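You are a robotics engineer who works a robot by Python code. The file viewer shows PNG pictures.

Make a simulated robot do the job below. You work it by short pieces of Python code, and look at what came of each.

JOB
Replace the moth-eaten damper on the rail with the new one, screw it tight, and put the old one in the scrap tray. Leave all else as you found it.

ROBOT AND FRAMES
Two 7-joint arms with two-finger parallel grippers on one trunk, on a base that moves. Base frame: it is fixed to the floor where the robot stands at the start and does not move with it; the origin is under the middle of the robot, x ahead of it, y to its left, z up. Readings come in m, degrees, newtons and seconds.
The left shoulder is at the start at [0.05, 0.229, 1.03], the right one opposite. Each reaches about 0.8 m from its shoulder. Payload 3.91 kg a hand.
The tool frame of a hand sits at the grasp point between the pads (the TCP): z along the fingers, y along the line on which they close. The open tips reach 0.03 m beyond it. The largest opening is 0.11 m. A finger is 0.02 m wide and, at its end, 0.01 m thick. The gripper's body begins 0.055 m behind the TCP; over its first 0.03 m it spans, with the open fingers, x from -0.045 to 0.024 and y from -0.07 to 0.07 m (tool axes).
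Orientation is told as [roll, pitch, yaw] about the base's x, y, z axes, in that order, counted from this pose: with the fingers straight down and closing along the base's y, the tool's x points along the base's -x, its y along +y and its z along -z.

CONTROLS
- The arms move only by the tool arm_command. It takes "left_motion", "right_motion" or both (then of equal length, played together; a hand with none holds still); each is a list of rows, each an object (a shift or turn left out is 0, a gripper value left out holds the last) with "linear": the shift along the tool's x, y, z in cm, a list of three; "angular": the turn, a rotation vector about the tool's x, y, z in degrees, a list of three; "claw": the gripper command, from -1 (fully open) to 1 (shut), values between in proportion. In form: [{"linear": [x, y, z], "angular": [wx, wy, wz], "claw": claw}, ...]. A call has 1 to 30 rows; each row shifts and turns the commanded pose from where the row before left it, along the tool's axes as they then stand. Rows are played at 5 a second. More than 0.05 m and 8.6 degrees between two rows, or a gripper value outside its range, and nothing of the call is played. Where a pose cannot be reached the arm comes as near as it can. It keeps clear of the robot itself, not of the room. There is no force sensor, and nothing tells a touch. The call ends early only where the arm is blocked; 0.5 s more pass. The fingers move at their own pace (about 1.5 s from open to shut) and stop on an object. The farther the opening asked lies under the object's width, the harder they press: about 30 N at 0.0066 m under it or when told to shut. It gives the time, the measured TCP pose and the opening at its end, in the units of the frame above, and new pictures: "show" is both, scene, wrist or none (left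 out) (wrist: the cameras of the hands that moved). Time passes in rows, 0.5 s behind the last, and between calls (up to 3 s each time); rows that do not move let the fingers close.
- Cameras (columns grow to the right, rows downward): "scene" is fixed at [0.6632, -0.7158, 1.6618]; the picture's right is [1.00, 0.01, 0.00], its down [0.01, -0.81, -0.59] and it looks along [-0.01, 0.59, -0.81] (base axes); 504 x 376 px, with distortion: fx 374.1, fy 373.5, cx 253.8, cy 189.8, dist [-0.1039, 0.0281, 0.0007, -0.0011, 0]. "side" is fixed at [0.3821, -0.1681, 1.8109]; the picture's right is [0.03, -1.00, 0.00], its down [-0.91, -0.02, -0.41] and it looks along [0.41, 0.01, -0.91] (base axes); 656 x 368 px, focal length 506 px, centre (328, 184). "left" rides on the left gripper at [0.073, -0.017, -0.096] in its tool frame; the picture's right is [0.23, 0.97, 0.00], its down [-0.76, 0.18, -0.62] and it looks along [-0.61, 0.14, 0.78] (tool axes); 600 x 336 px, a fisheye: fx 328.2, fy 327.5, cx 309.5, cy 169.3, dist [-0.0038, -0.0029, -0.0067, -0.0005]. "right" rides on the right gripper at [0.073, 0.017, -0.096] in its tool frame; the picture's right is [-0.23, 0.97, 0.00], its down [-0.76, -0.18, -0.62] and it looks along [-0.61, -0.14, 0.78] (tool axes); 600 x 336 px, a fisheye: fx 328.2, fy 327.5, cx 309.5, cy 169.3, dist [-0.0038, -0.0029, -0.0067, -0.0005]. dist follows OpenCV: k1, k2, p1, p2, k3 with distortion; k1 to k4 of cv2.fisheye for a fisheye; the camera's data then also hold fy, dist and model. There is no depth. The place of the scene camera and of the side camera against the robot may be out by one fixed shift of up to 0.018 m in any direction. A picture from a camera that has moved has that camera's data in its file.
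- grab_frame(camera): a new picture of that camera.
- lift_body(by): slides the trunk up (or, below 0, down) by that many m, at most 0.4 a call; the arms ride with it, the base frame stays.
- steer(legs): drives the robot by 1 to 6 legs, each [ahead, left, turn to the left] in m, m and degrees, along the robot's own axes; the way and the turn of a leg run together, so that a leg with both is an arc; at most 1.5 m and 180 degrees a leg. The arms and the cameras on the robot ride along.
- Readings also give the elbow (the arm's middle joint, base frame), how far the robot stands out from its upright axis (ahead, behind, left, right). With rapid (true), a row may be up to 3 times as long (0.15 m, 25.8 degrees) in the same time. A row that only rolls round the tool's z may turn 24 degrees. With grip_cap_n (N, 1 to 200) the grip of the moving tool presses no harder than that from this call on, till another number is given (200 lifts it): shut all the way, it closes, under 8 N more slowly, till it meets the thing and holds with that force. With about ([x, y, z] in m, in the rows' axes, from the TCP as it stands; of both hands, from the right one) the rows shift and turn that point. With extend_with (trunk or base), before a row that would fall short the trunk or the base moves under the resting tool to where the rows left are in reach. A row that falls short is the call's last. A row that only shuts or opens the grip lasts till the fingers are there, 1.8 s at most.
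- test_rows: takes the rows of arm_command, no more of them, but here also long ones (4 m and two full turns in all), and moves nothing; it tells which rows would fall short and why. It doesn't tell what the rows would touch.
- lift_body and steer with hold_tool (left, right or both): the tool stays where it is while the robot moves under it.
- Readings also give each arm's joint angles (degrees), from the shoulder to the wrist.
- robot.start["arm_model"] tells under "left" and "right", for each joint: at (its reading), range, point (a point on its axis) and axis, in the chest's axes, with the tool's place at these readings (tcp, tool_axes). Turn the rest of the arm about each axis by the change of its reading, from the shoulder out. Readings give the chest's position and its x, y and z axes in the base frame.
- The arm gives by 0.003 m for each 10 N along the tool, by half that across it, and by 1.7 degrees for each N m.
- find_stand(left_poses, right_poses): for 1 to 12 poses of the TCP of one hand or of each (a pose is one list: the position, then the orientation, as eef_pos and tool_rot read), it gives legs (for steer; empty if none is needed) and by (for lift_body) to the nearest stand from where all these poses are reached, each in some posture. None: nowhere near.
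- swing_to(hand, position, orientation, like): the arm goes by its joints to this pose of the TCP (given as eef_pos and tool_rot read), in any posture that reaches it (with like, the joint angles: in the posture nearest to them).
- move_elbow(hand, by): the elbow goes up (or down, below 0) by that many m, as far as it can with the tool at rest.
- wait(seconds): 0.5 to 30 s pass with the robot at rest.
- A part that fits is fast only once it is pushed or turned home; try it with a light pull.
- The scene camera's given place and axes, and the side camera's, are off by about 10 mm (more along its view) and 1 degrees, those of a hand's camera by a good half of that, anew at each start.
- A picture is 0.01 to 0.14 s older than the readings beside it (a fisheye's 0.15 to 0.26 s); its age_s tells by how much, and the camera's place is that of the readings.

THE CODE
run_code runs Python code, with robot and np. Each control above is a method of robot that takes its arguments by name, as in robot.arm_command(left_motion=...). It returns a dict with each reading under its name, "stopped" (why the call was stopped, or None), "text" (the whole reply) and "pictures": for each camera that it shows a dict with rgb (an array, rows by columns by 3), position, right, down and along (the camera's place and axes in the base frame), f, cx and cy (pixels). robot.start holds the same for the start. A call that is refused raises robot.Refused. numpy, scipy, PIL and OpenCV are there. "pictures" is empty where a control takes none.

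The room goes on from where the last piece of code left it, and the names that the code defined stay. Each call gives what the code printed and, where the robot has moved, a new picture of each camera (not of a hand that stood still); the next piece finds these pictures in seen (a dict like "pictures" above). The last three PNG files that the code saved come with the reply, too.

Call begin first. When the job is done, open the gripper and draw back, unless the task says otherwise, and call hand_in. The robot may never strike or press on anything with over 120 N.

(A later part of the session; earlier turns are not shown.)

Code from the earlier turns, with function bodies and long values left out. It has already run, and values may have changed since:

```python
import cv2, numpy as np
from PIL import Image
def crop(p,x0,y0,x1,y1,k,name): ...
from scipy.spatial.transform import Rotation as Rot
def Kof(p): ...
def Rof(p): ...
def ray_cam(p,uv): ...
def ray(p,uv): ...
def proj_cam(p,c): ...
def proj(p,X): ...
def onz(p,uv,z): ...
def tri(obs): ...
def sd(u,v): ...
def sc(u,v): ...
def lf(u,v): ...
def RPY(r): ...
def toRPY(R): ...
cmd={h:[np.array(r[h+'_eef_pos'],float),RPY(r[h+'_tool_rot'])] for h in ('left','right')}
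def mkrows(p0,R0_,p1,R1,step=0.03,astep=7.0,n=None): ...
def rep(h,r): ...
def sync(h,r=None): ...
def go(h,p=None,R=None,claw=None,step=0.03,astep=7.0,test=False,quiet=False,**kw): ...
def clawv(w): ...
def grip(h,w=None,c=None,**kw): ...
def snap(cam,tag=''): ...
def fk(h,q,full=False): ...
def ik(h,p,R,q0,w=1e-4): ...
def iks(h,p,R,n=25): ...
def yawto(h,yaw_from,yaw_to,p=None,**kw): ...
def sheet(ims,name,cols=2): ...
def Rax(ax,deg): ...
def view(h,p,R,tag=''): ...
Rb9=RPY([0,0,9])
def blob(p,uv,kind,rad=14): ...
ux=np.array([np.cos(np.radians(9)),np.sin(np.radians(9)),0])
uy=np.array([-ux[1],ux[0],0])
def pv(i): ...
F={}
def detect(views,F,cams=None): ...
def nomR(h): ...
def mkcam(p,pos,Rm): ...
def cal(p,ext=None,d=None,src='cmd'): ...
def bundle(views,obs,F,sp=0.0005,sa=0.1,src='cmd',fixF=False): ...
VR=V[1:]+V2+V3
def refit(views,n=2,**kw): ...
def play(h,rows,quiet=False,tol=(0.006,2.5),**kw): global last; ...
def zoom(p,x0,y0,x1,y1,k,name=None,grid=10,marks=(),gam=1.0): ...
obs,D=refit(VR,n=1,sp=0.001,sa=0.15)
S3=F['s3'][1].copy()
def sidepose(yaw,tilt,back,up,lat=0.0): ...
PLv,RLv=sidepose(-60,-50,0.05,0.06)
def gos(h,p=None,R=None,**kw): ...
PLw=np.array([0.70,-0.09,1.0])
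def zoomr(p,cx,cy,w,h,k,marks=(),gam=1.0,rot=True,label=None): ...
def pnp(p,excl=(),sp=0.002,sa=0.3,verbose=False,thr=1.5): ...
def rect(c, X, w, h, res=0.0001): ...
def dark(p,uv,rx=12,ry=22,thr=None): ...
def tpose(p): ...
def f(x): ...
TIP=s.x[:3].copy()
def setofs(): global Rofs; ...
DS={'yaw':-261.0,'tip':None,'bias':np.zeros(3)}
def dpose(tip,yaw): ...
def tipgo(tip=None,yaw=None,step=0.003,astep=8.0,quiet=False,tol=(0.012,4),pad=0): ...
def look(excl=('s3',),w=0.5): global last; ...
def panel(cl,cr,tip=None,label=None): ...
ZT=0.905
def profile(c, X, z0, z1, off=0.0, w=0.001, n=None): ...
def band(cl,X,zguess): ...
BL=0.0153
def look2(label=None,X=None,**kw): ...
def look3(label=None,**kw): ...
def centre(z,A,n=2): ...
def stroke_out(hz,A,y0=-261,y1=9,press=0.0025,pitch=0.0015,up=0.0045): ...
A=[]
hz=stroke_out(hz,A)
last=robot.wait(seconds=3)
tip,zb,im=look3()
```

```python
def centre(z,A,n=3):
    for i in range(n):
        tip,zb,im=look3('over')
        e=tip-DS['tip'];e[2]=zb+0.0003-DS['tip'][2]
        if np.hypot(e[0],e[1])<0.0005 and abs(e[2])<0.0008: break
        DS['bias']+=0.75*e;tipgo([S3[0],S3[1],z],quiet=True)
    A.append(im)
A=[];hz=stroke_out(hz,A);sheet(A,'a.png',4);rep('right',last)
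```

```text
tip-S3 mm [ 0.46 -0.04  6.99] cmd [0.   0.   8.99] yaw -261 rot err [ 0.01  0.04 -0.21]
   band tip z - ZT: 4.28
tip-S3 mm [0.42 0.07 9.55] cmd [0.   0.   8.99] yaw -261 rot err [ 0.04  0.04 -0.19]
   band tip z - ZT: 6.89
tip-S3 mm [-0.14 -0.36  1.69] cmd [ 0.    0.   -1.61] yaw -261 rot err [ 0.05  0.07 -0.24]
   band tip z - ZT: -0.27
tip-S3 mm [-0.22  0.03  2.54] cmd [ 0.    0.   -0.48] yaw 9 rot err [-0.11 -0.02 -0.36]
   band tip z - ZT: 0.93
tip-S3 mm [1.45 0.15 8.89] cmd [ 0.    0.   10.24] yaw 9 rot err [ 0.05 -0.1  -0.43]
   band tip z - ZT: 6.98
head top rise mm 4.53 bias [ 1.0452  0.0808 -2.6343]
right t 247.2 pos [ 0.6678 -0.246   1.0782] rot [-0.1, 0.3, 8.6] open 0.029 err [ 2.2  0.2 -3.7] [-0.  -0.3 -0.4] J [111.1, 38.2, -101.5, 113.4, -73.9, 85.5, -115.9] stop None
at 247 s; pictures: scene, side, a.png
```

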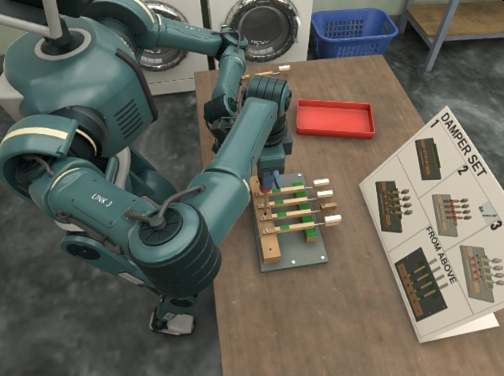

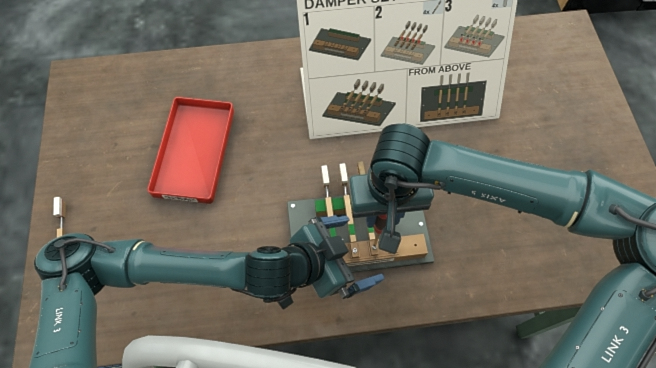

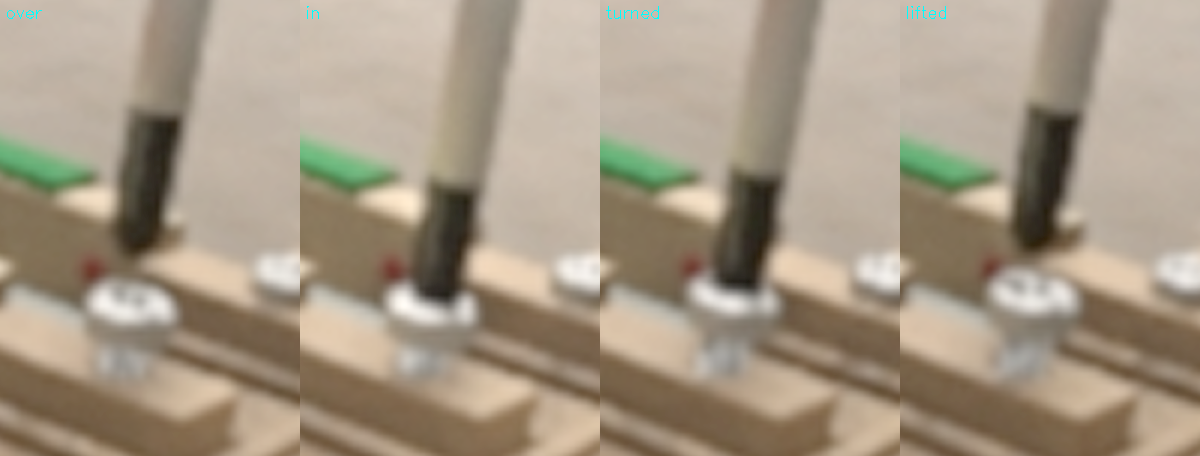

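```python
A=[];hz=stroke_out(hz,A,press=0.002);sheet(A,'a.png',4);rep('right',last)
```

```text
tip-S3 mm [-0.19 -0.13  8.65] cmd [ 0.    0.   10.24] yaw -261 rot err [ 0.03  0.09 -0.25]
   band tip z - ZT: 6.69
tip-S3 mm [-0.11 -0.22 10.31] cmd [ 0.    0.   10.24] yaw -261 rot err [ 0.01  0.07 -0.21]
   band tip z - ZT: 8.05
tip-S3 mm [-0.25 -0.54  3.23] cmd [0.   0.   0.14] yaw -261 rot err [ 0.02  0.09 -0.39]
   band tip z - ZT: 1.02
tip-S3 mm [-0.27  0.09  3.71] cmd [0.   0.   1.27] yaw 9 rot err [-0.1   0.04 -0.5 ]
   band tip z - ZT: 2.20
tip-S3 mm [0.68 1.35 9.8 ] cmd [ 0.    0.   11.51] yaw 9 rot err [ 0.11 -0.01 -0.55]
   band tip z - ZT: 8.44
head top rise mm 5.8 bias [ 0.8997 -0.0161 -4.1658]
right t 269.8 pos [ 0.6672 -0.2456  1.0795] rot [0.2, 0.8, 8.4] open 0.029 err [ 1.4  0.5 -5.2] [ 0.2  0.2 -0.6] J [110.0, 38.4, -100.2, 113.0, -74.0, 86.4, -116.0] stop None
at 270 s; pictures: scene, side, a.png
```

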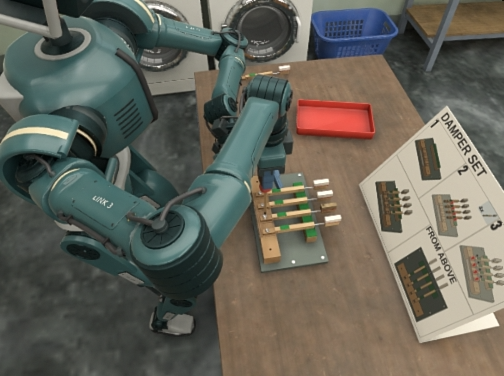

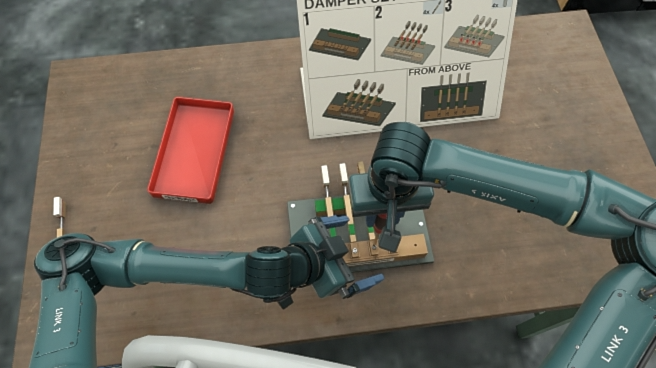

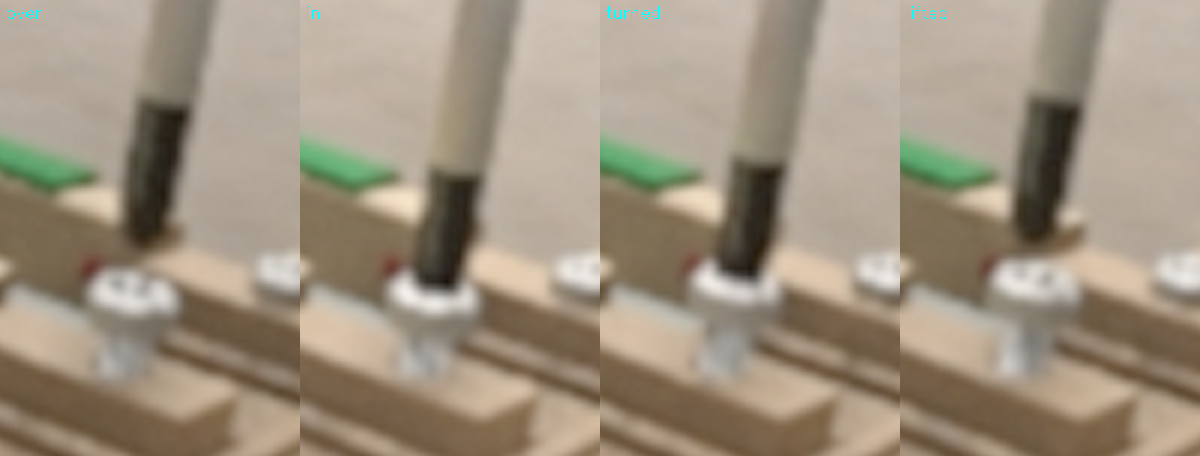

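```python
def rowsto(p0,R0_,poses):
    rows=[];p=p0.copy();R=R0_.copy()
    for pn,Rn in poses:
        l=np.round(R.T@(pn-p)*100,2);a=np.round(np.degrees(Rot.from_matrix(R.T@Rn).as_rotvec()),2)
        rows.append({'linear':[float(x) for x in l],'angular':[float(x) for x in a]})
        p=p+R@l/100;R=R@Rot.from_rotvec(np.radians(a)).as_matrix()
    return rows
def mkrows(p0,R0_,p1,R1,step=0.03,astep=7.0,n=None):
    rv=Rot.from_matrix(R0_.T@R1).as_rotvec()
    if n is None: n=max(1,int(np.ceil(np.linalg.norm(p1-p0)/step-1e-9)),int(np.ceil(np.degrees(np.linalg.norm(rv))/astep-1e-9)))
    return rowsto(p0,R0_,[(p0+(p1-p0)*i/n,R0_@Rot.from_rotvec(rv*i/n).as_matrix()) for i in range(1,n+1)])
def tipgo(tip=None,yaw=None,step=0.003,astep=8.0,quiet=False,tol=(0.012,4),pad=0):
    t0=cmd['right'][0]+cmd['right'][1]@TIP+DS['bias'];y0=DS['yaw']
    tip=np.array(DS['tip'] if tip is None else tip,float);yaw=y0 if yaw is None else yaw
    n=max(1,int(np.ceil(np.linalg.norm(tip-t0)/step-1e-6)),int(np.ceil(abs(yaw-y0)/astep-1e-6)))
    rows=rowsto(*cmd['right'],[dpose(t0+(tip-t0)*i/n,y0+(yaw-y0)*i/n) for i in range(1,n+1)])
    rows+=[{'linear':[0,0,0]}]*pad
    DS['yaw']=yaw;DS['tip']=tip
    return play('right',rows,quiet=quiet,tol=tol)
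cmd['right'][0]=cmd['right'][0]+[0,0,-0.0053];DS['bias'][2]=0
cmd['right'][1]=Rax([0,0,1],-0.4)@cmd['right'][1]
A=[];hz=stroke_out(hz,A,press=0.0025,pitch=0.0016);sheet(A,'a.png',4);rep('right',last)
```

```text
tip-S3 mm [ 0.84 -0.35 11.5 ] cmd [ 0.    0.   11.51] yaw -261 rot err [-0.    0.01 -0.15]
   band tip z - ZT: 9.84
tip-S3 mm [-0.28 -0.46 11.56] cmd [ 0.    0.   11.51] yaw -261 rot err [-0.05  0.05  0.04]
   band tip z - ZT: 9.60
tip-S3 mm [-0.13  0.74 11.73] cmd [ 0.    0.   11.51] yaw -261 rot err [ 0.    0.03 -0.05]
   band tip z - ZT: 10.37
tip-S3 mm [-0.13 -0.29  3.35] cmd [0.   0.   0.91] yaw -261 rot err [ 0.03  0.03 -0.11]
   band tip z - ZT: 2.09
tip-S3 mm [0.01 0.4  4.09] cmd [0.   0.   2.11] yaw 9 rot err [-0.05 -0.02 -0.08]
   band tip z - ZT: 2.58
tip-S3 mm [ 0.48  0.16 11.93] cmd [ 0.    0.   11.89] yaw 9 rot err [-0.06 -0.06 -0.2 ]
   band tip z - ZT: 10.37
head top rise mm 6.18 bias [ 1.2211 -0.0724 -0.1378]
right t 293.4 pos [ 0.6676 -0.2455  1.0815] rot [-0.2, 0.7, 9.1] open 0.029 err [2.1 0.6 0.4] [-0.2  0.1  0.1] J [110.5, 38.2, -100.1, 112.9, -73.7, 86.9, -116.2] stop None
at 293 s; pictures: scene, side, a.png
```

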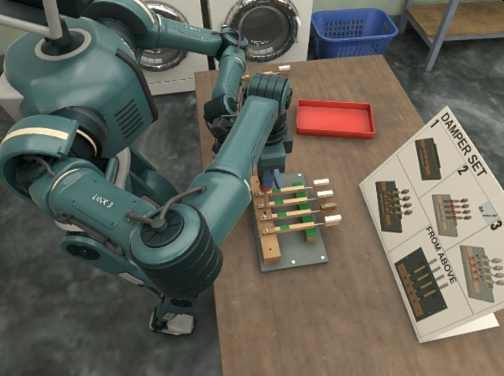

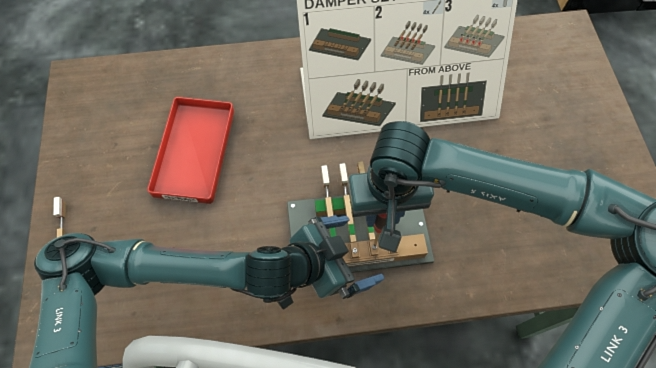

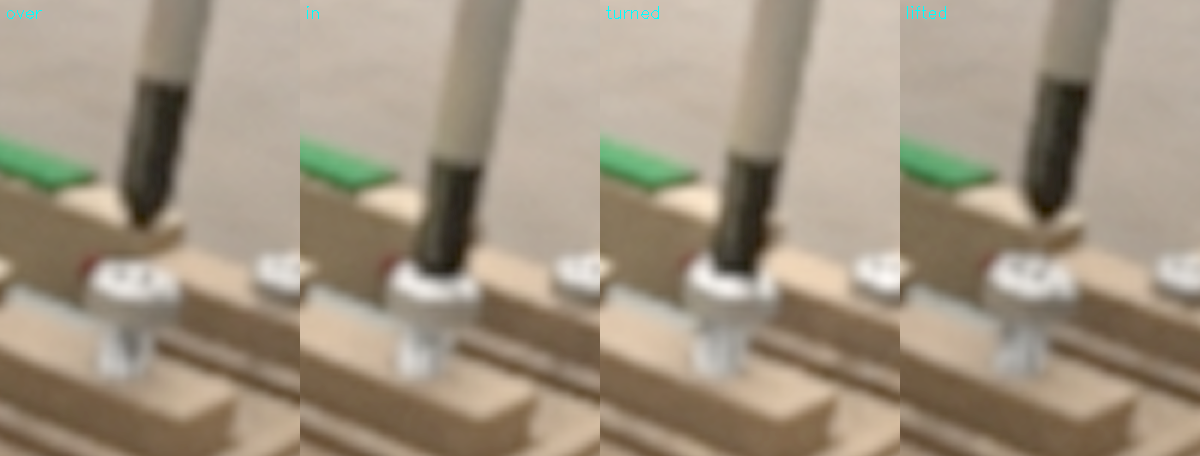

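```python
A=[];hz=stroke_out(hz,A,press=0.002,pitch=0.0);sheet(A,'a.png',4);rep('right',last)
```

```text
tip-S3 mm [ 0.66  0.14 12.29] cmd [ 0.    0.   11.89] yaw -261 rot err [ 0.04 -0.02 -0.17]
   band tip z - ZT: 10.38
tip-S3 mm [-0.29  0.01 12.13] cmd [ 0.    0.   11.89] yaw -261 rot err [0.01 0.04 0.04]
   band tip z - ZT: 9.97
tip-S3 mm [0.1  0.34 3.91] cmd [0.   0.   1.79] yaw -261 rot err [ 0.07  0.02 -0.16]
   band tip z - ZT: 2.55
tip-S3 mm [0.19 0.32 4.22] cmd [0.   0.   1.79] yaw 9 rot err [-0.11 -0.04 -0.01]
   band tip z - ZT: 2.61
tip-S3 mm [ 0.02 -0.16 11.4 ] cmd [ 0.    0.   11.92] yaw 9 rot err [-0.08 -0.11 -0.18]
   band tip z - ZT: 9.99
head top rise mm 6.21 bias [ 1.7132  0.0299 -0.1362]
right t 315.8 pos [ 0.6648 -0.2469  1.0808] rot [0.0, 0.4, 8.8] open 0.029 err [-0.2 -0.8 -0.3] [ 0.  -0.2 -0.2] J [109.4, 38.5, -99.5, 113.5, -74.7, 86.9, -115.8] stop None
at 316 s; pictures: scene, side, a.png
```

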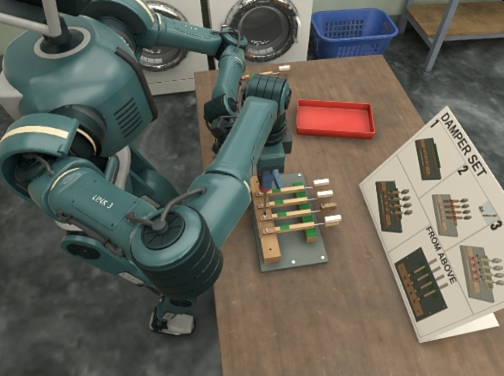

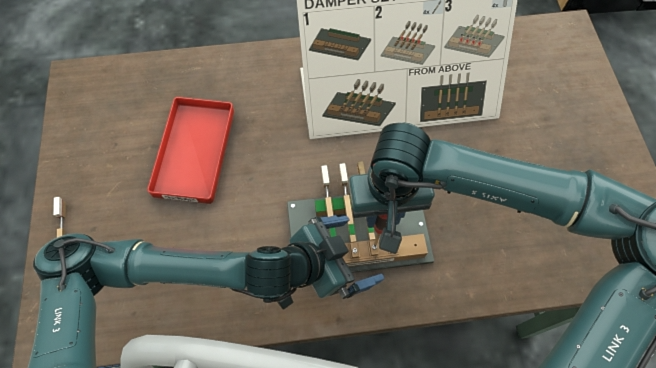

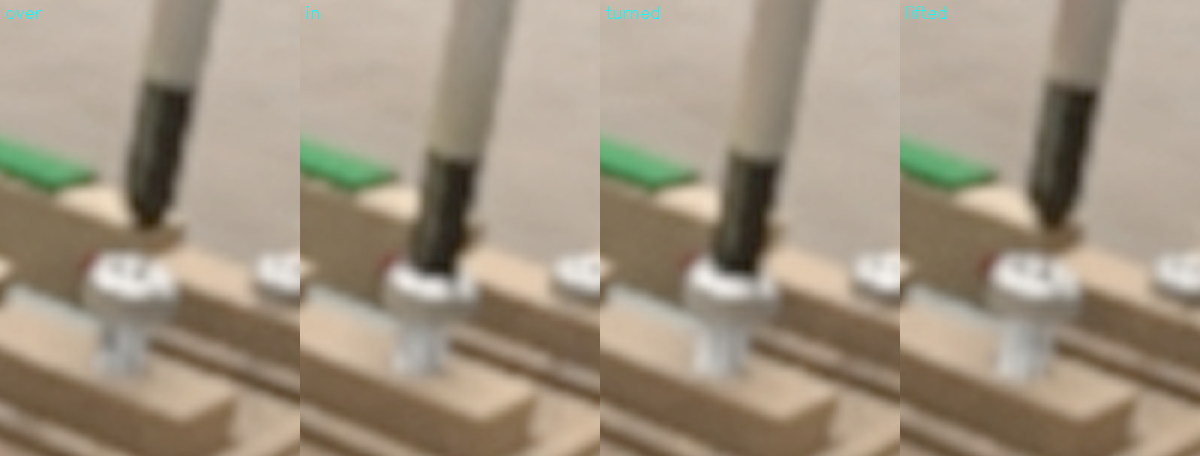

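```python
PHASE=9.0
tipgo([S3[0],S3[1],ZT+0.05],step=0.01)
gos('left',PLw,RLv)
tipgo([S3[0]-0.03,S3[1]-0.20,ZT+0.06],-261,step=0.02)
HL=F['hL'][1].copy()
gos('left',[0.68,-0.11,1.0],Rb9)
Rv=Rb9@Rax([0,1,0],22)
gos('left',HL+ux*0.005+[0,0,0.075],Rv,claw=clawv(0.05));robot.wait(seconds=0.6);pa=snap('left')
gos('left',HL+[0,0,0.06],Rb9);robot.wait(seconds=0.6);pb=snap('left')
A=[]
for p in (pa,pb):
    c=pnp(p,excl=('s3','g3'),verbose=True);u=proj(c,HL);A.append(zoomr(c,u[0],u[1],50,50,12,gam=0.6))
sheet(A,'a.png')
```

```text
right t 317.1 pos [ 0.6668 -0.2462  1.1197] rot [0.0, 0.4, 8.9] open 0.029 err [ 1.8 -0.1 -0.7] [ 0.  -0.2 -0.1] J [114.3, 38.1, -97.6, 111.0, -69.1, 90.7, -117.4] stop None
left t 318.5 pos [ 0.698  -0.0889  1.0013] rot [-0.1, -49.7, -60.2] open 0.1095 err [-2.   1.1  1.3] [ 0.2  0.2 -0.3] J [69.3, 47.3, -82.1, 124.2, -122.9, 44.3, -157.3] stop None
right t 326.1 pos [ 0.6368 -0.4462  1.128 ] rot [0.1, 0.6, 99.0] open 0.029 err [ 1.8 -0.  -2.4] [-0.   0.1 -0. ] J [140.4, 70.1, -124.0, 117.3, -70.1, 96.0, 124.2] stop None
left t 328.9 pos [ 0.6792 -0.1102  1.001 ] rot [0.5, 0.2, 9.0] open 0.1095 err [-0.8 -0.2  1. ] [ 0.5  0.3 -0. ] J [79.0, 17.0, -79.0, 100.9, -98.9, 100.0, -88.7] stop None
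left t 330.1 pos [ 0.6511 -0.1295  0.9692] rot [0.1, 22.0, 9.0] open 0.0503 err [-2.1  1.3  2.3] [ 0.1  0.  -0. ] J [72.0, 13.0, -76.9, 88.8, -85.7, 100.9, -94.7] stop None
left t 331.9 pos [ 0.6475 -0.1302  0.9528] rot [0.2, 0.0, 8.9] open 0.0503 err [-0.8  1.4  0.8] [ 0.2  0.  -0.1] J [74.5, 14.5, -83.9, 103.8, -104.0, 95.7, -83.1] stop None
6 ['s2', 'g2', 's4', 'g4', 'hL', 'hR'] [-1.68  1.18  0.42 -0.1   0.24 -0.16] 0.11
7 ['s1', 's2', 'g2', 's4', 'g4', 'hL', 'hR'] [-1.51  1.05  0.62  0.15  0.14 -0.24] 0.16
at 332 s; pictures: scene, right, left, side, a.png
```

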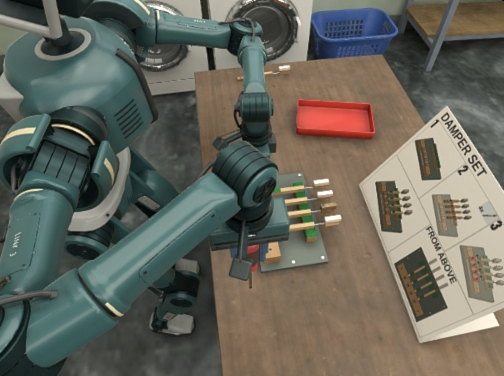

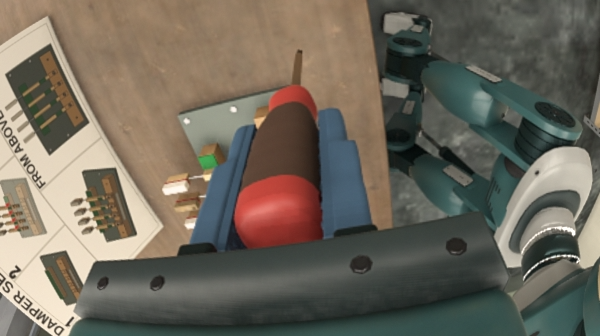

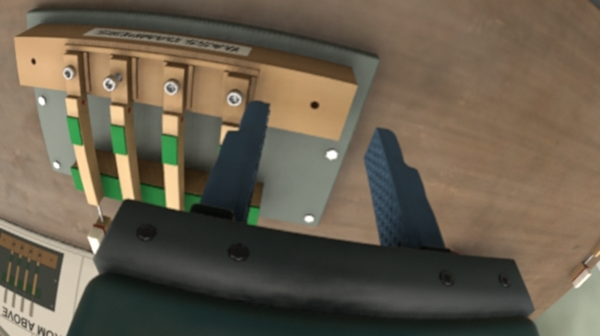

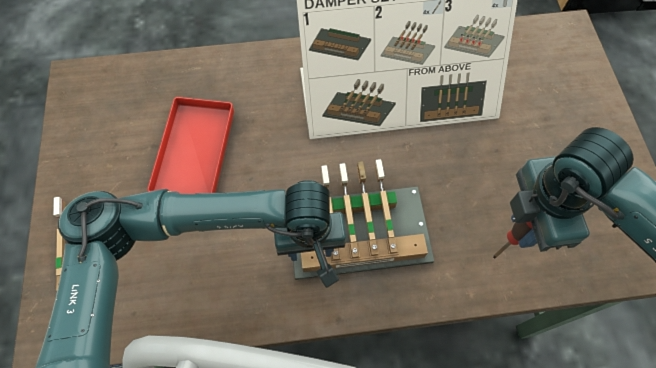

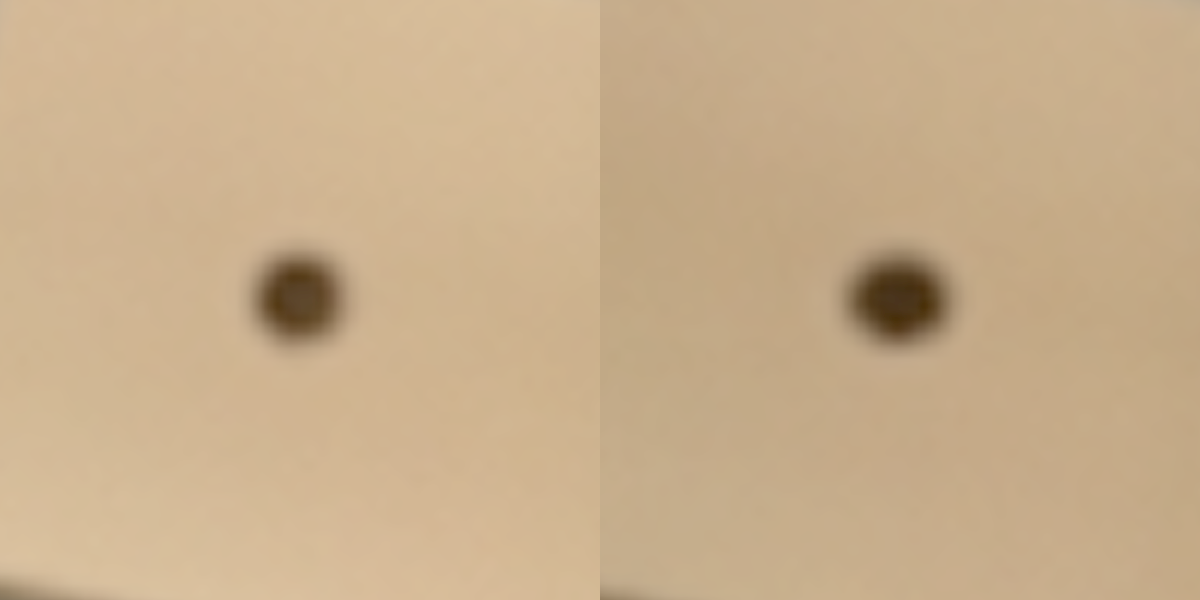

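```python
RRv=RPY([0,0,-261])@Rax([0,1,0],-55)
tipv=np.array([S3[0],S3[1],0.90])-ux*0.075-uy*0.03
PRv=tipv-RRv@TIP;print(PRv,ik('right',PRv,RRv,np.array(last['right_joint angles'])))
gos('right',PRv-uy*0.03+[0,0,0.06],RRv,step=0.02,astep=6)
gos('right',PRv,step=0.02)
SH=np.array([S3[0],S3[1],0.0])
gos('left',HL+[0,0,0.075],Rb9)
gos('left',SH+[0,0,0.96],Rb9,claw=clawv(0.024));robot.wait(seconds=0.8)
pl=snap('left');pr=snap('right')
```

```text
[ 0.6186 -0.4221  0.9933] (array([ 114.674 ,   83.5758, -134.7293,  104.5746,  -33.553 ,   69.5878,   79.0845]), np.float64(6.77857767738775e-07))
right t 335.0 pos [ 0.6251 -0.452   1.052 ] rot [-0.6, -55.0, 99.3] open 0.029 err [ 1.8 -0.3 -1.3] [ 0.1 -0.3 -0.2] J [119.8, 86.8, -127.8, 101.3, -34.3, 81.0, 85.8] stop None
right t 336.2 pos [ 0.6214 -0.4216  0.9922] rot [0.3, -54.9, 98.7] open 0.029 err [ 2.8  0.5 -1.1] [-0.1  0.2 -0.1] J [112.6, 83.5, -131.6, 104.6, -33.7, 69.9, 80.3] stop None
left t 336.9 pos [ 0.6457 -0.1294  0.968 ] rot [0.2, 0.0, 9.1] open 0.0503 err [-2.6  2.2  1. ] [0.2 0.  0.1] J [75.7, 14.4, -82.8, 104.1, -102.4, 97.0, -82.8] stop None
left t 338.2 pos [ 0.6657 -0.2432  0.9595] rot [0.4, 0.2, 9.0] open 0.0243 err [-1.   3.  -0.5] [ 0.4  0.3 -0. ] J [77.1, -7.1, -84.8, 78.8, -103.6, 94.4, -86.1] stop None
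at 339 s; pictures: scene, right, left, side
```

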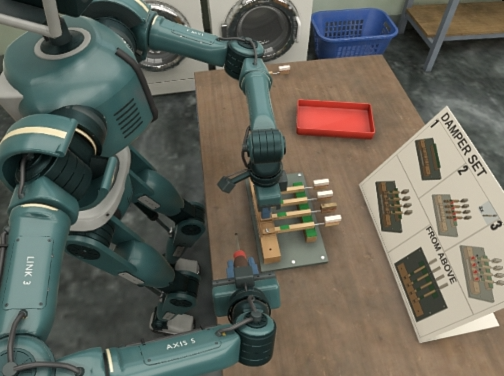

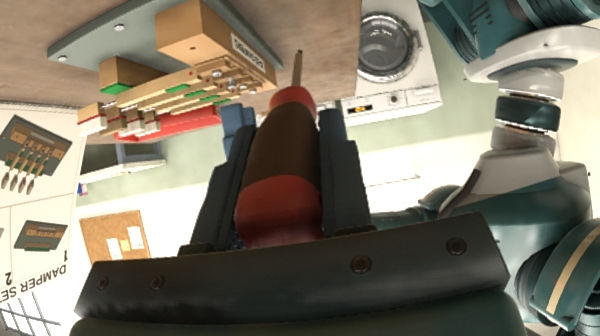

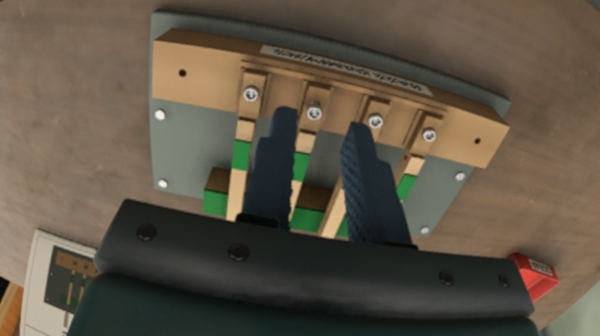

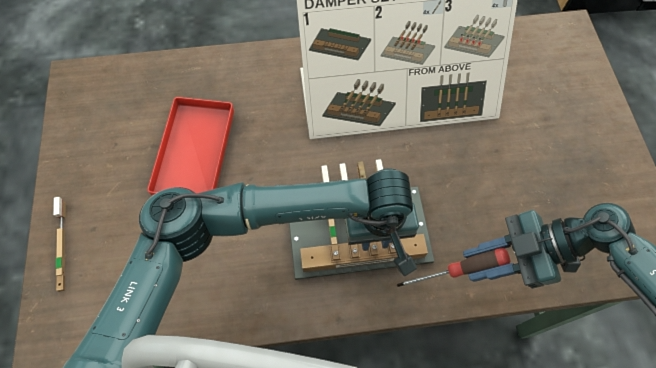

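```python
crs=[cal(p,d=D[i]) for i,p in enumerate(VR)]
for k,X in {'b1':[0.773,-0.0833,0.8585],'b2':[0.7037,-0.0935,0.8552],'b3':[0.8124,-0.3309,0.8577],'b4':[0.7428,-0.3417,0.8554]}.items():
    X=np.array(X)+[-0.009,-0.002,0];X[2]=0.862
    for it in range(2):
        ob=[(crs[o[0]],o[2]) for o in detect(VR,{k:('bolt',X)},crs) if np.linalg.norm(proj(crs[o[0]],X)-o[2])<(10,1.5)[it]]
        X,e=tri(ob)
    print(k,X,e);F[k]=('bolt',X)
LB=np.zeros(3);LBR=np.eye(3);LT={}
def lgo(p=None,R=None,**kw):
    if p is not None: LT['p']=np.array(p,float)
    if R is not None: LT['R']=R
    return go('left',LT['p']-LB,LBR.T@LT['R'],**kw)
def llook(excl=('s3','g3'),w=0.6,upd=0):
    global last,LB,LBR
    last=robot.wait(seconds=w);pl=snap('left');pr=snap('right')
    cl=pnp(pl,excl=excl,sp=0.003,sa=0.4,verbose=True);tp,tR=tpose(pl)
    e=tp-LT['p'];a=Rot.from_matrix(tR@LT['R'].T).as_rotvec()
    print('  err ux,uy,z mm',(np.array([e@ux,e@uy,e[2]])*1000).round(2),'rot',np.degrees(a).round(2),'open',last['left_opening'])
    if upd: LB=LB+upd*e;LBR=Rot.from_rotvec(upd*a).as_matrix()@LBR
    return cl,cal(pr),tp,tR
def lpanel(cl,cr,X,marks=(),wl=70,wr=50,H=560):
    u=proj(cl,X);a=zoomr(cl,u[0],u[1],wl,wl,H/wl,gam=0.6,marks=[proj(cl,m) for m in marks])
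    u=proj(cr,X);b=zoomr(cr,u[0],u[1],wr,wr,H/wr,gam=0.8)
    return np.hstack([a[:H-1,:H-1],b[:H-1,:H-1]])
LT['p']=SH+[0,0,0.96];LT['R']=Rb9
cl,cr,tp,tR=llook(upd=0.9)
lgo(SH+[0,0,0.948],step=0.005)
cl,cr,tp,tR=llook(upd=0.7)
HEAD=SH+[0,0,0.9112]
Image.fromarray(lpanel(cl,cr,HEAD,[HEAD])).save('a.png')
```

```text
b1 [ 0.7627 -0.0872  0.864 ] [0.4, 0.7, 0.1, 0.4, 0.5, 0.3]
b2 [ 0.6938 -0.0984  0.8644] [0.3, 0.6, 0.4, 0.1, 0.1, 0.8, 0.3, 0.4, 0.2, 0.4, 0.3, 0.1]
b3 [ 0.8017 -0.3322  0.8644] [0.5, 0.3, 0.3, 0.6, 0.3, 0.2, 0.2, 0.3, 0.5, 0.5]
b4 [ 0.7327 -0.343   0.8645] [0.4, 0.2, 0.4, 0.4, 0.9, 0.1, 0.2, 0.4, 0.6]
11 ['s1', 'g1', 's2', 's4', 'g4', 'hL', 'hR', 'b1', 'b2', 'b3', 'b4'] [-0.85  1.45 -0.07  0.24  0.18 -0.16] 0.33
  err ux,uy,z mm [-0.57  1.53 -0.1 ] rot [ 0.24  0.18 -0.16] open 0.0243
left t 340.7 pos [ 0.6651 -0.2463  0.9469] rot [0.2, 0.2, 9.0] open 0.0243 err [-2.3  1.1 -1.2] [ 0.4  0.4 -0.2] J [76.1, -7.2, -85.9, 77.9, -104.5, 93.0, -86.6] stop None
10 ['s1', 'g1', 's4', 'g4', 'hL', 'hR', 'b1', 'b2', 'b3', 'b4'] [-1.21  1.2  -0.21  0.44  0.28 -0.34] 0.33
  err ux,uy,z mm [-0.46  0.03 -0.14] rot [ 0.23  0.12 -0.19] open 0.0243
at 341 s; pictures: scene, left, side, a.png
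```

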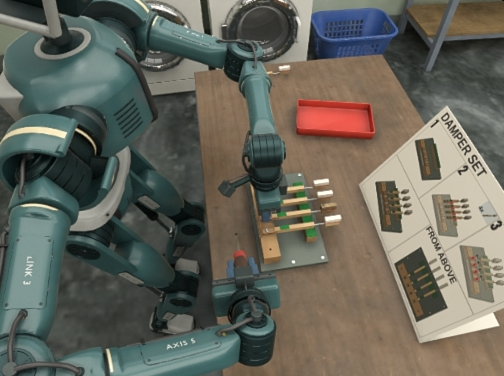

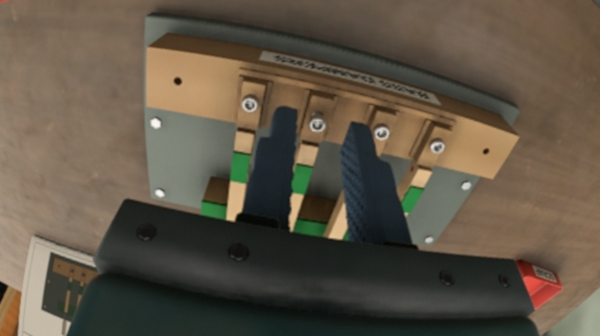

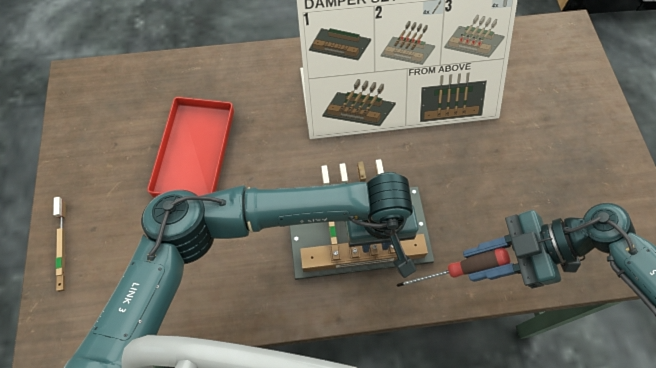

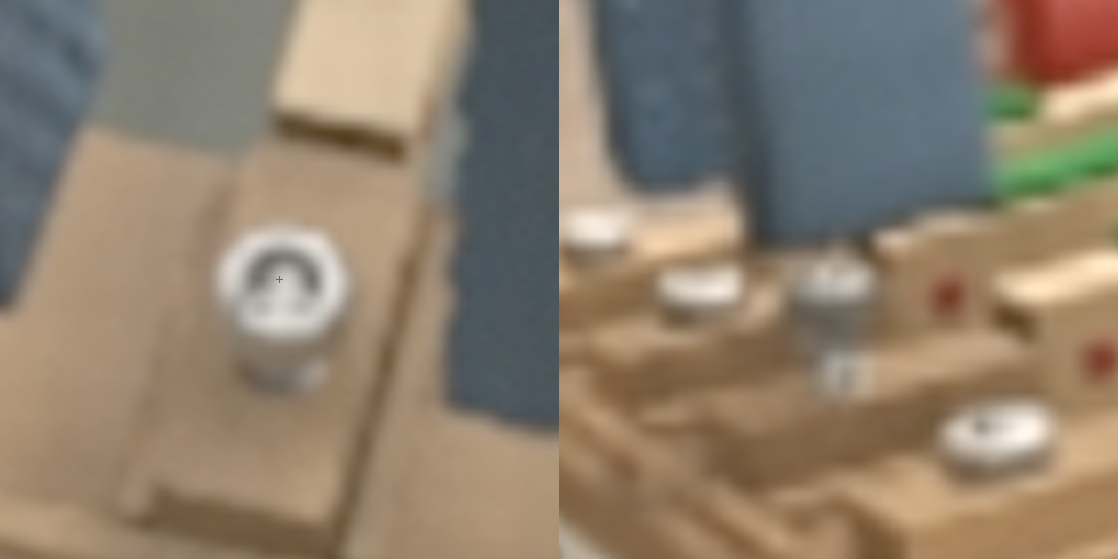

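```python
lgo(SH+[0,0,0.9338],step=0.004)
cl,cr,tp,tR=llook(upd=0.7);A=[lpanel(cl,cr,HEAD,[HEAD,tp+tR@[0.01,0.012,0.03],tp+tR@[0.01,-0.012,0.03]])]
lgo(quiet=True)
grip('left',c=1,grip_cap_n=12)
cl,cr,tp,tR=llook(w=1.5);A.append(lpanel(cl,cr,HEAD,[HEAD]))
GS=(cl,tp,tR)
sheet(A,'a.png',1)
```

```text
left t 342.3 pos [ 0.6656 -0.2462  0.9335] rot [-0.3, -0.3, 9.0] open 0.0243 err [-2.1  1.2 -0.5] [ 0.1 -0.1 -0.3] J [74.9, -6.9, -87.1, 78.2, -105.9, 91.2, -86.5] stop None
11 ['s1', 'g1', 's2', 's4', 'g4', 'hL', 'hR', 'b1', 'b2', 'b3', 'b4'] [-1.87  1.26 -0.43  0.24 -0.48 -0.46] 0.44
  err ux,uy,z mm [-0.86  0.12 -0.26] rot [-0.14 -0.72 -0.18] open 0.0243
left t 344.8 pos [ 0.6662 -0.2467  0.9332] rot [0.3, 0.2, 9.3] open 0.0081 err [-2.2  0.7 -1. ] [ 0.5 -0.  -0.1] J [75.0, -7.2, -87.0, 77.1, -105.3, 91.6, -86.7] stop None
10 ['s1', 'g1', 's2', 's4', 'g4', 'hL', 'hR', 'b2', 'b3', 'b4'] [-1.42  1.3  -0.44  0.47 -0.22 -0.13] 0.29
  err ux,uy,z mm [ 0.29 -0.01 -0.07] rot [0.2  0.04 0.28] open 0.0081
at 346 s; pictures: scene, left, side, a.png
```

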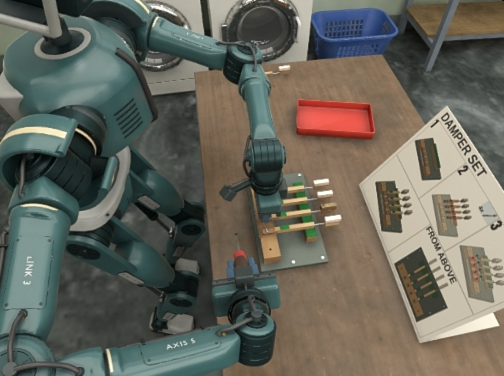

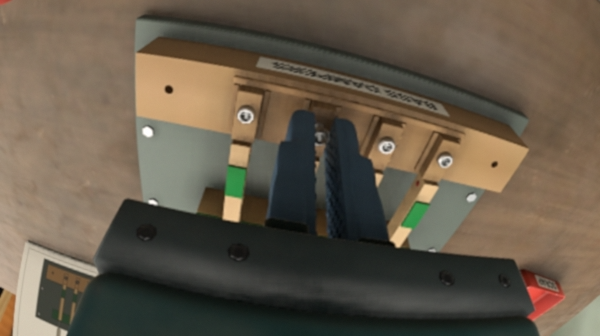

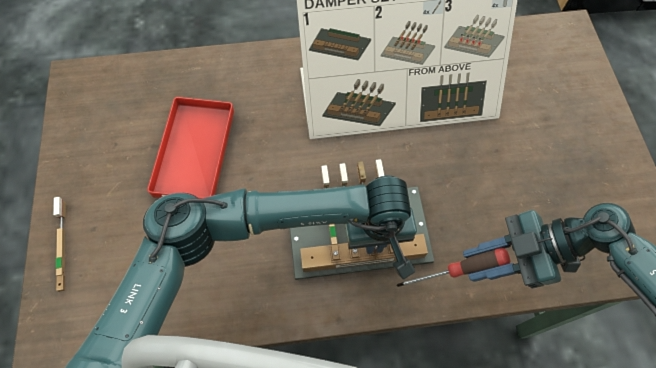

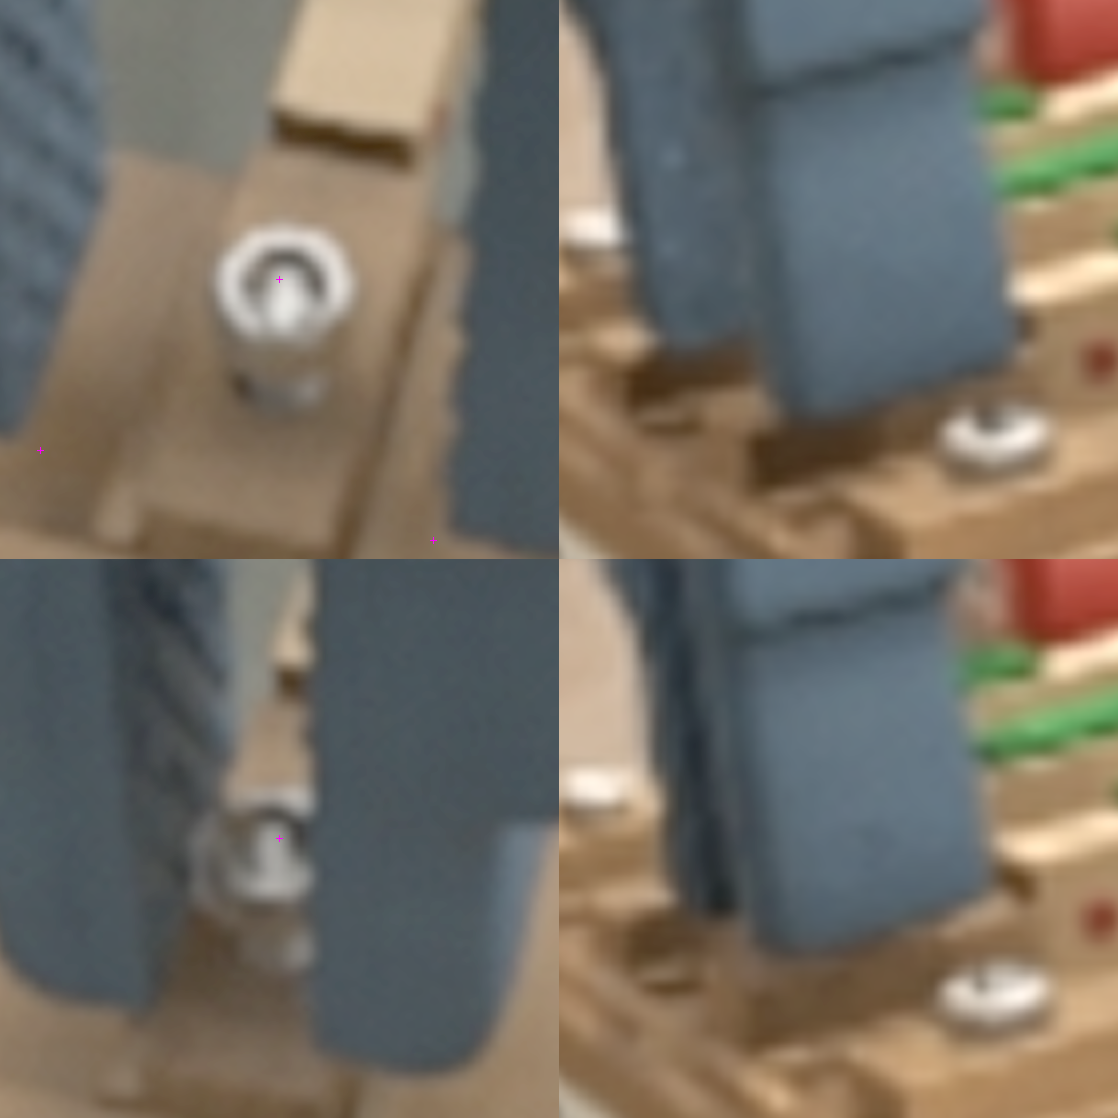

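```python
A=[]
for dz in (0.003,0.008,0.016,0.026):
    lgo(SH+[0,0,0.9338+dz],step=0.0015,quiet=True)
    cl,cr,tp,tR=llook();A.append(lpanel(cl,cr,SH+[0,0,0.905+dz/2],H=450))
sheet(A,'a.png',2)
```

```text
11 ['s1', 'g1', 's2', 's4', 'g4', 'hL', 'hR', 'b1', 'b2', 'b3', 'b4'] [-1.14  1.22  0.15  0.48 -0.04 -0.13] 0.18
  err ux,uy,z mm [ 0.47 -0.12  0.53] rot [0.21 0.22 0.28] open 0.0081
11 ['s1', 'g1', 's2', 's4', 'g4', 'hL', 'hR', 'b1', 'b2', 'b3', 'b4'] [-1.01  1.2  -0.25  0.46  0.01 -0.12] 0.17
  err ux,uy,z mm [ 0.62 -0.14  0.13] rot [0.19 0.27 0.29] open 0.0081
11 ['s1', 'g1', 's2', 's4', 'g4', 'hL', 'hR', 'b1', 'b2', 'b3', 'b4'] [-1.47  1.08  0.18  0.48  0.01 -0.1 ] 0.15
  err ux,uy,z mm [ 0.19 -0.15  0.56] rot [0.2  0.26 0.31] open 0.0081
11 ['s1', 'g1', 's2', 's4', 'g4', 'hL', 'hR', 'b1', 'b2', 'b3', 'b4'] [-0.57  0.84 -0.42  0.46 -0.   -0.12] 0.15
  err ux,uy,z mm [ 0.99 -0.59 -0.04] rot [0.18 0.26 0.29] open 0.0081
at 354 s; pictures: scene, left, side, a.png
```

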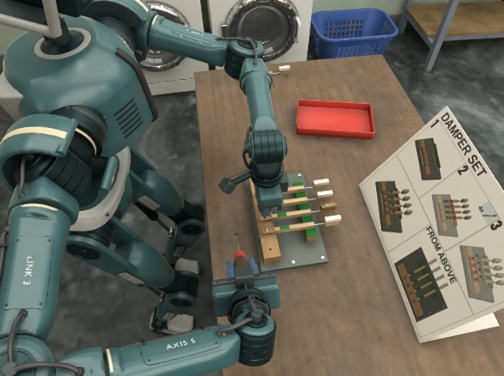

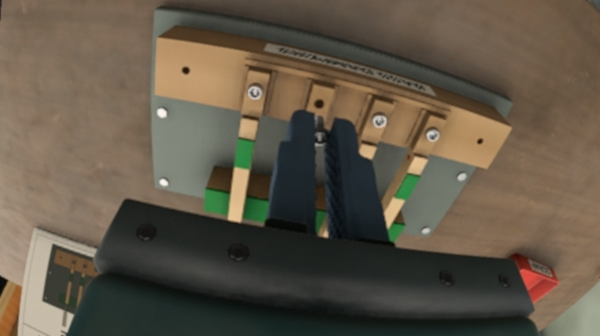

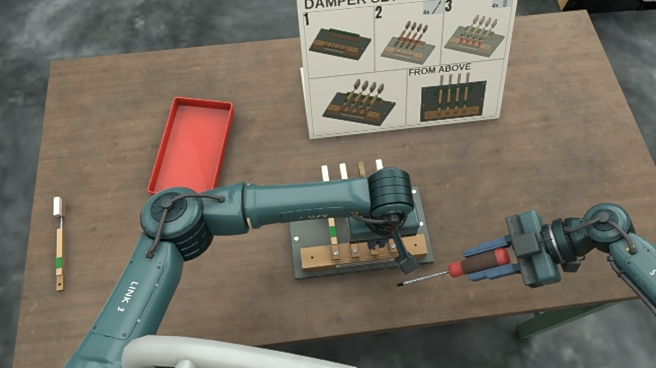

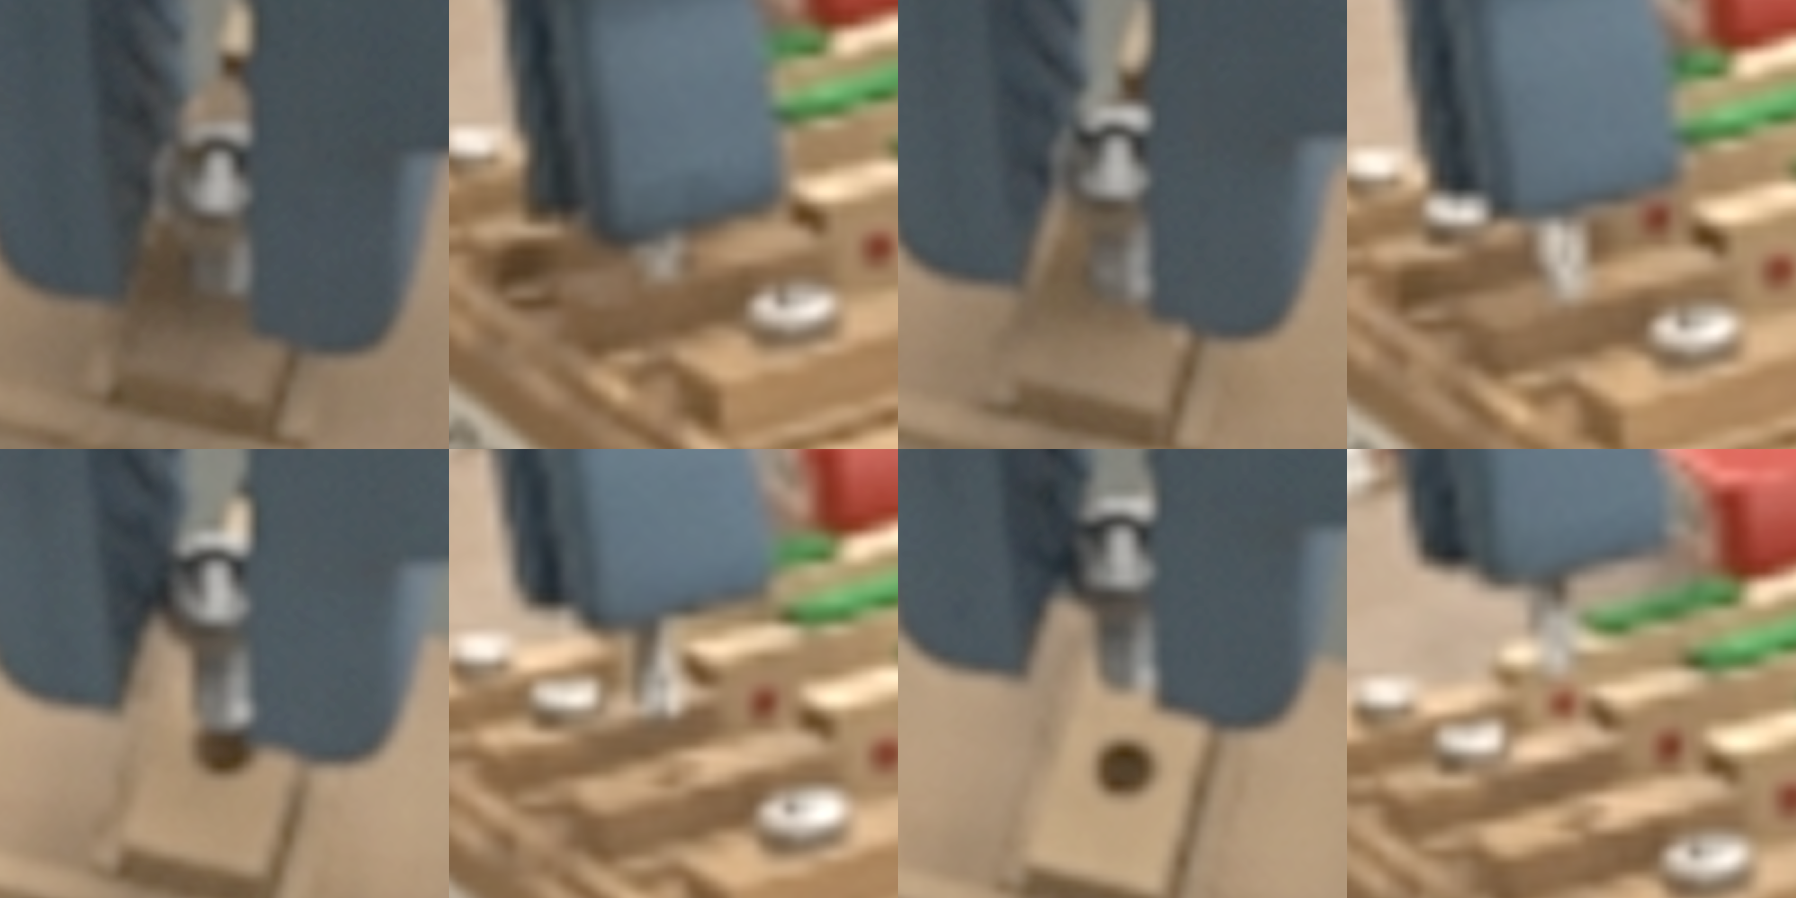

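```python
_,tp,tR=GS
STIP=tR.T@(SH+[0,0,0.892]-tp);print(STIP)
def screw_at(X): return np.array(X)-LT['R']@STIP
HL0=np.array([HL[0],HL[1],0.892])
lgo(screw_at(HL0+[0,0,0.028]),step=0.015)
lgo(screw_at(HL0+[0,0,0.008]),step=0.005)
cl,cr,tp,tR=llook(upd=0.8)
lgo(screw_at(HL0+[0,0,0.004]),step=0.002,quiet=True)
cl,cr,tp,tR=llook(upd=0.6);A=[lpanel(cl,cr,HL0+[0,0,0.005],[HL0,tp+tR@STIP],wl=50,wr=40)]
lgo(screw_at(HL0+[0,0,0.002]),step=0.002,quiet=True)
cl,cr,tp,tR=llook();A.append(lpanel(cl,cr,HL0+[0,0,0.005],[HL0,tp+tR@STIP],wl=50,wr=40))
e=tp+tR@STIP-HL0;print(e@ux,e@uy,e[2])
sheet(A,'a.png',1)
```

```text
[ 0.0003 -0.0001  0.0417]
left t 355.5 pos [ 0.6478 -0.1324  0.9638] rot [0.2, 0.1, 9.3] open 0.0081 err [-2.4  0.3  1.7] [ 0.5 -0.1 -0.1] J [76.2, 14.3, -83.7, 103.4, -102.1, 95.8, -82.7] stop None
left t 356.9 pos [ 0.6494 -0.1317  0.9422] rot [0.3, 0.1, 9.3] open 0.0081 err [-0.8  1.   0.1] [ 0.6 -0.1 -0.1] J [74.5, 14.5, -85.5, 102.7, -104.2, 94.0, -83.3] stop None
9 ['s1', 'g1', 's2', 'g2', 's4', 'g4', 'hR', 'b3', 'b4'] [-1.34  1.46  0.91  0.44  0.04 -0.16] 0.17
  err ux,uy,z mm [0.35 0.19 1.29] rot [0.16 0.3  0.25] open 0.0081
9 ['s1', 'g1', 's2', 'g2', 's4', 'g4', 'hR', 'b3', 'b4'] [-1.79  1.67  1.14  0.13  0.26 -0.42] 0.17
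  err ux,uy,z mm [-0.38  0.34  0.52] rot [-0.28  0.27 -0.21] open 0.0081
9 ['s1', 'g1', 's2', 'g2', 's4', 'g4', 'hR', 'b3', 'b4'] [-1.05  1.51  0.32  0.26  0.16 -0.19] 0.18
  err ux,uy,z mm [ 0.63 -0.14 -0.7 ] rot [0.02 0.01 0.14] open 0.0081
0.0006185319444980172 -0.00012543782569691142 0.0012991444591908818
at 360 s; pictures: scene, left, side, a.png
```

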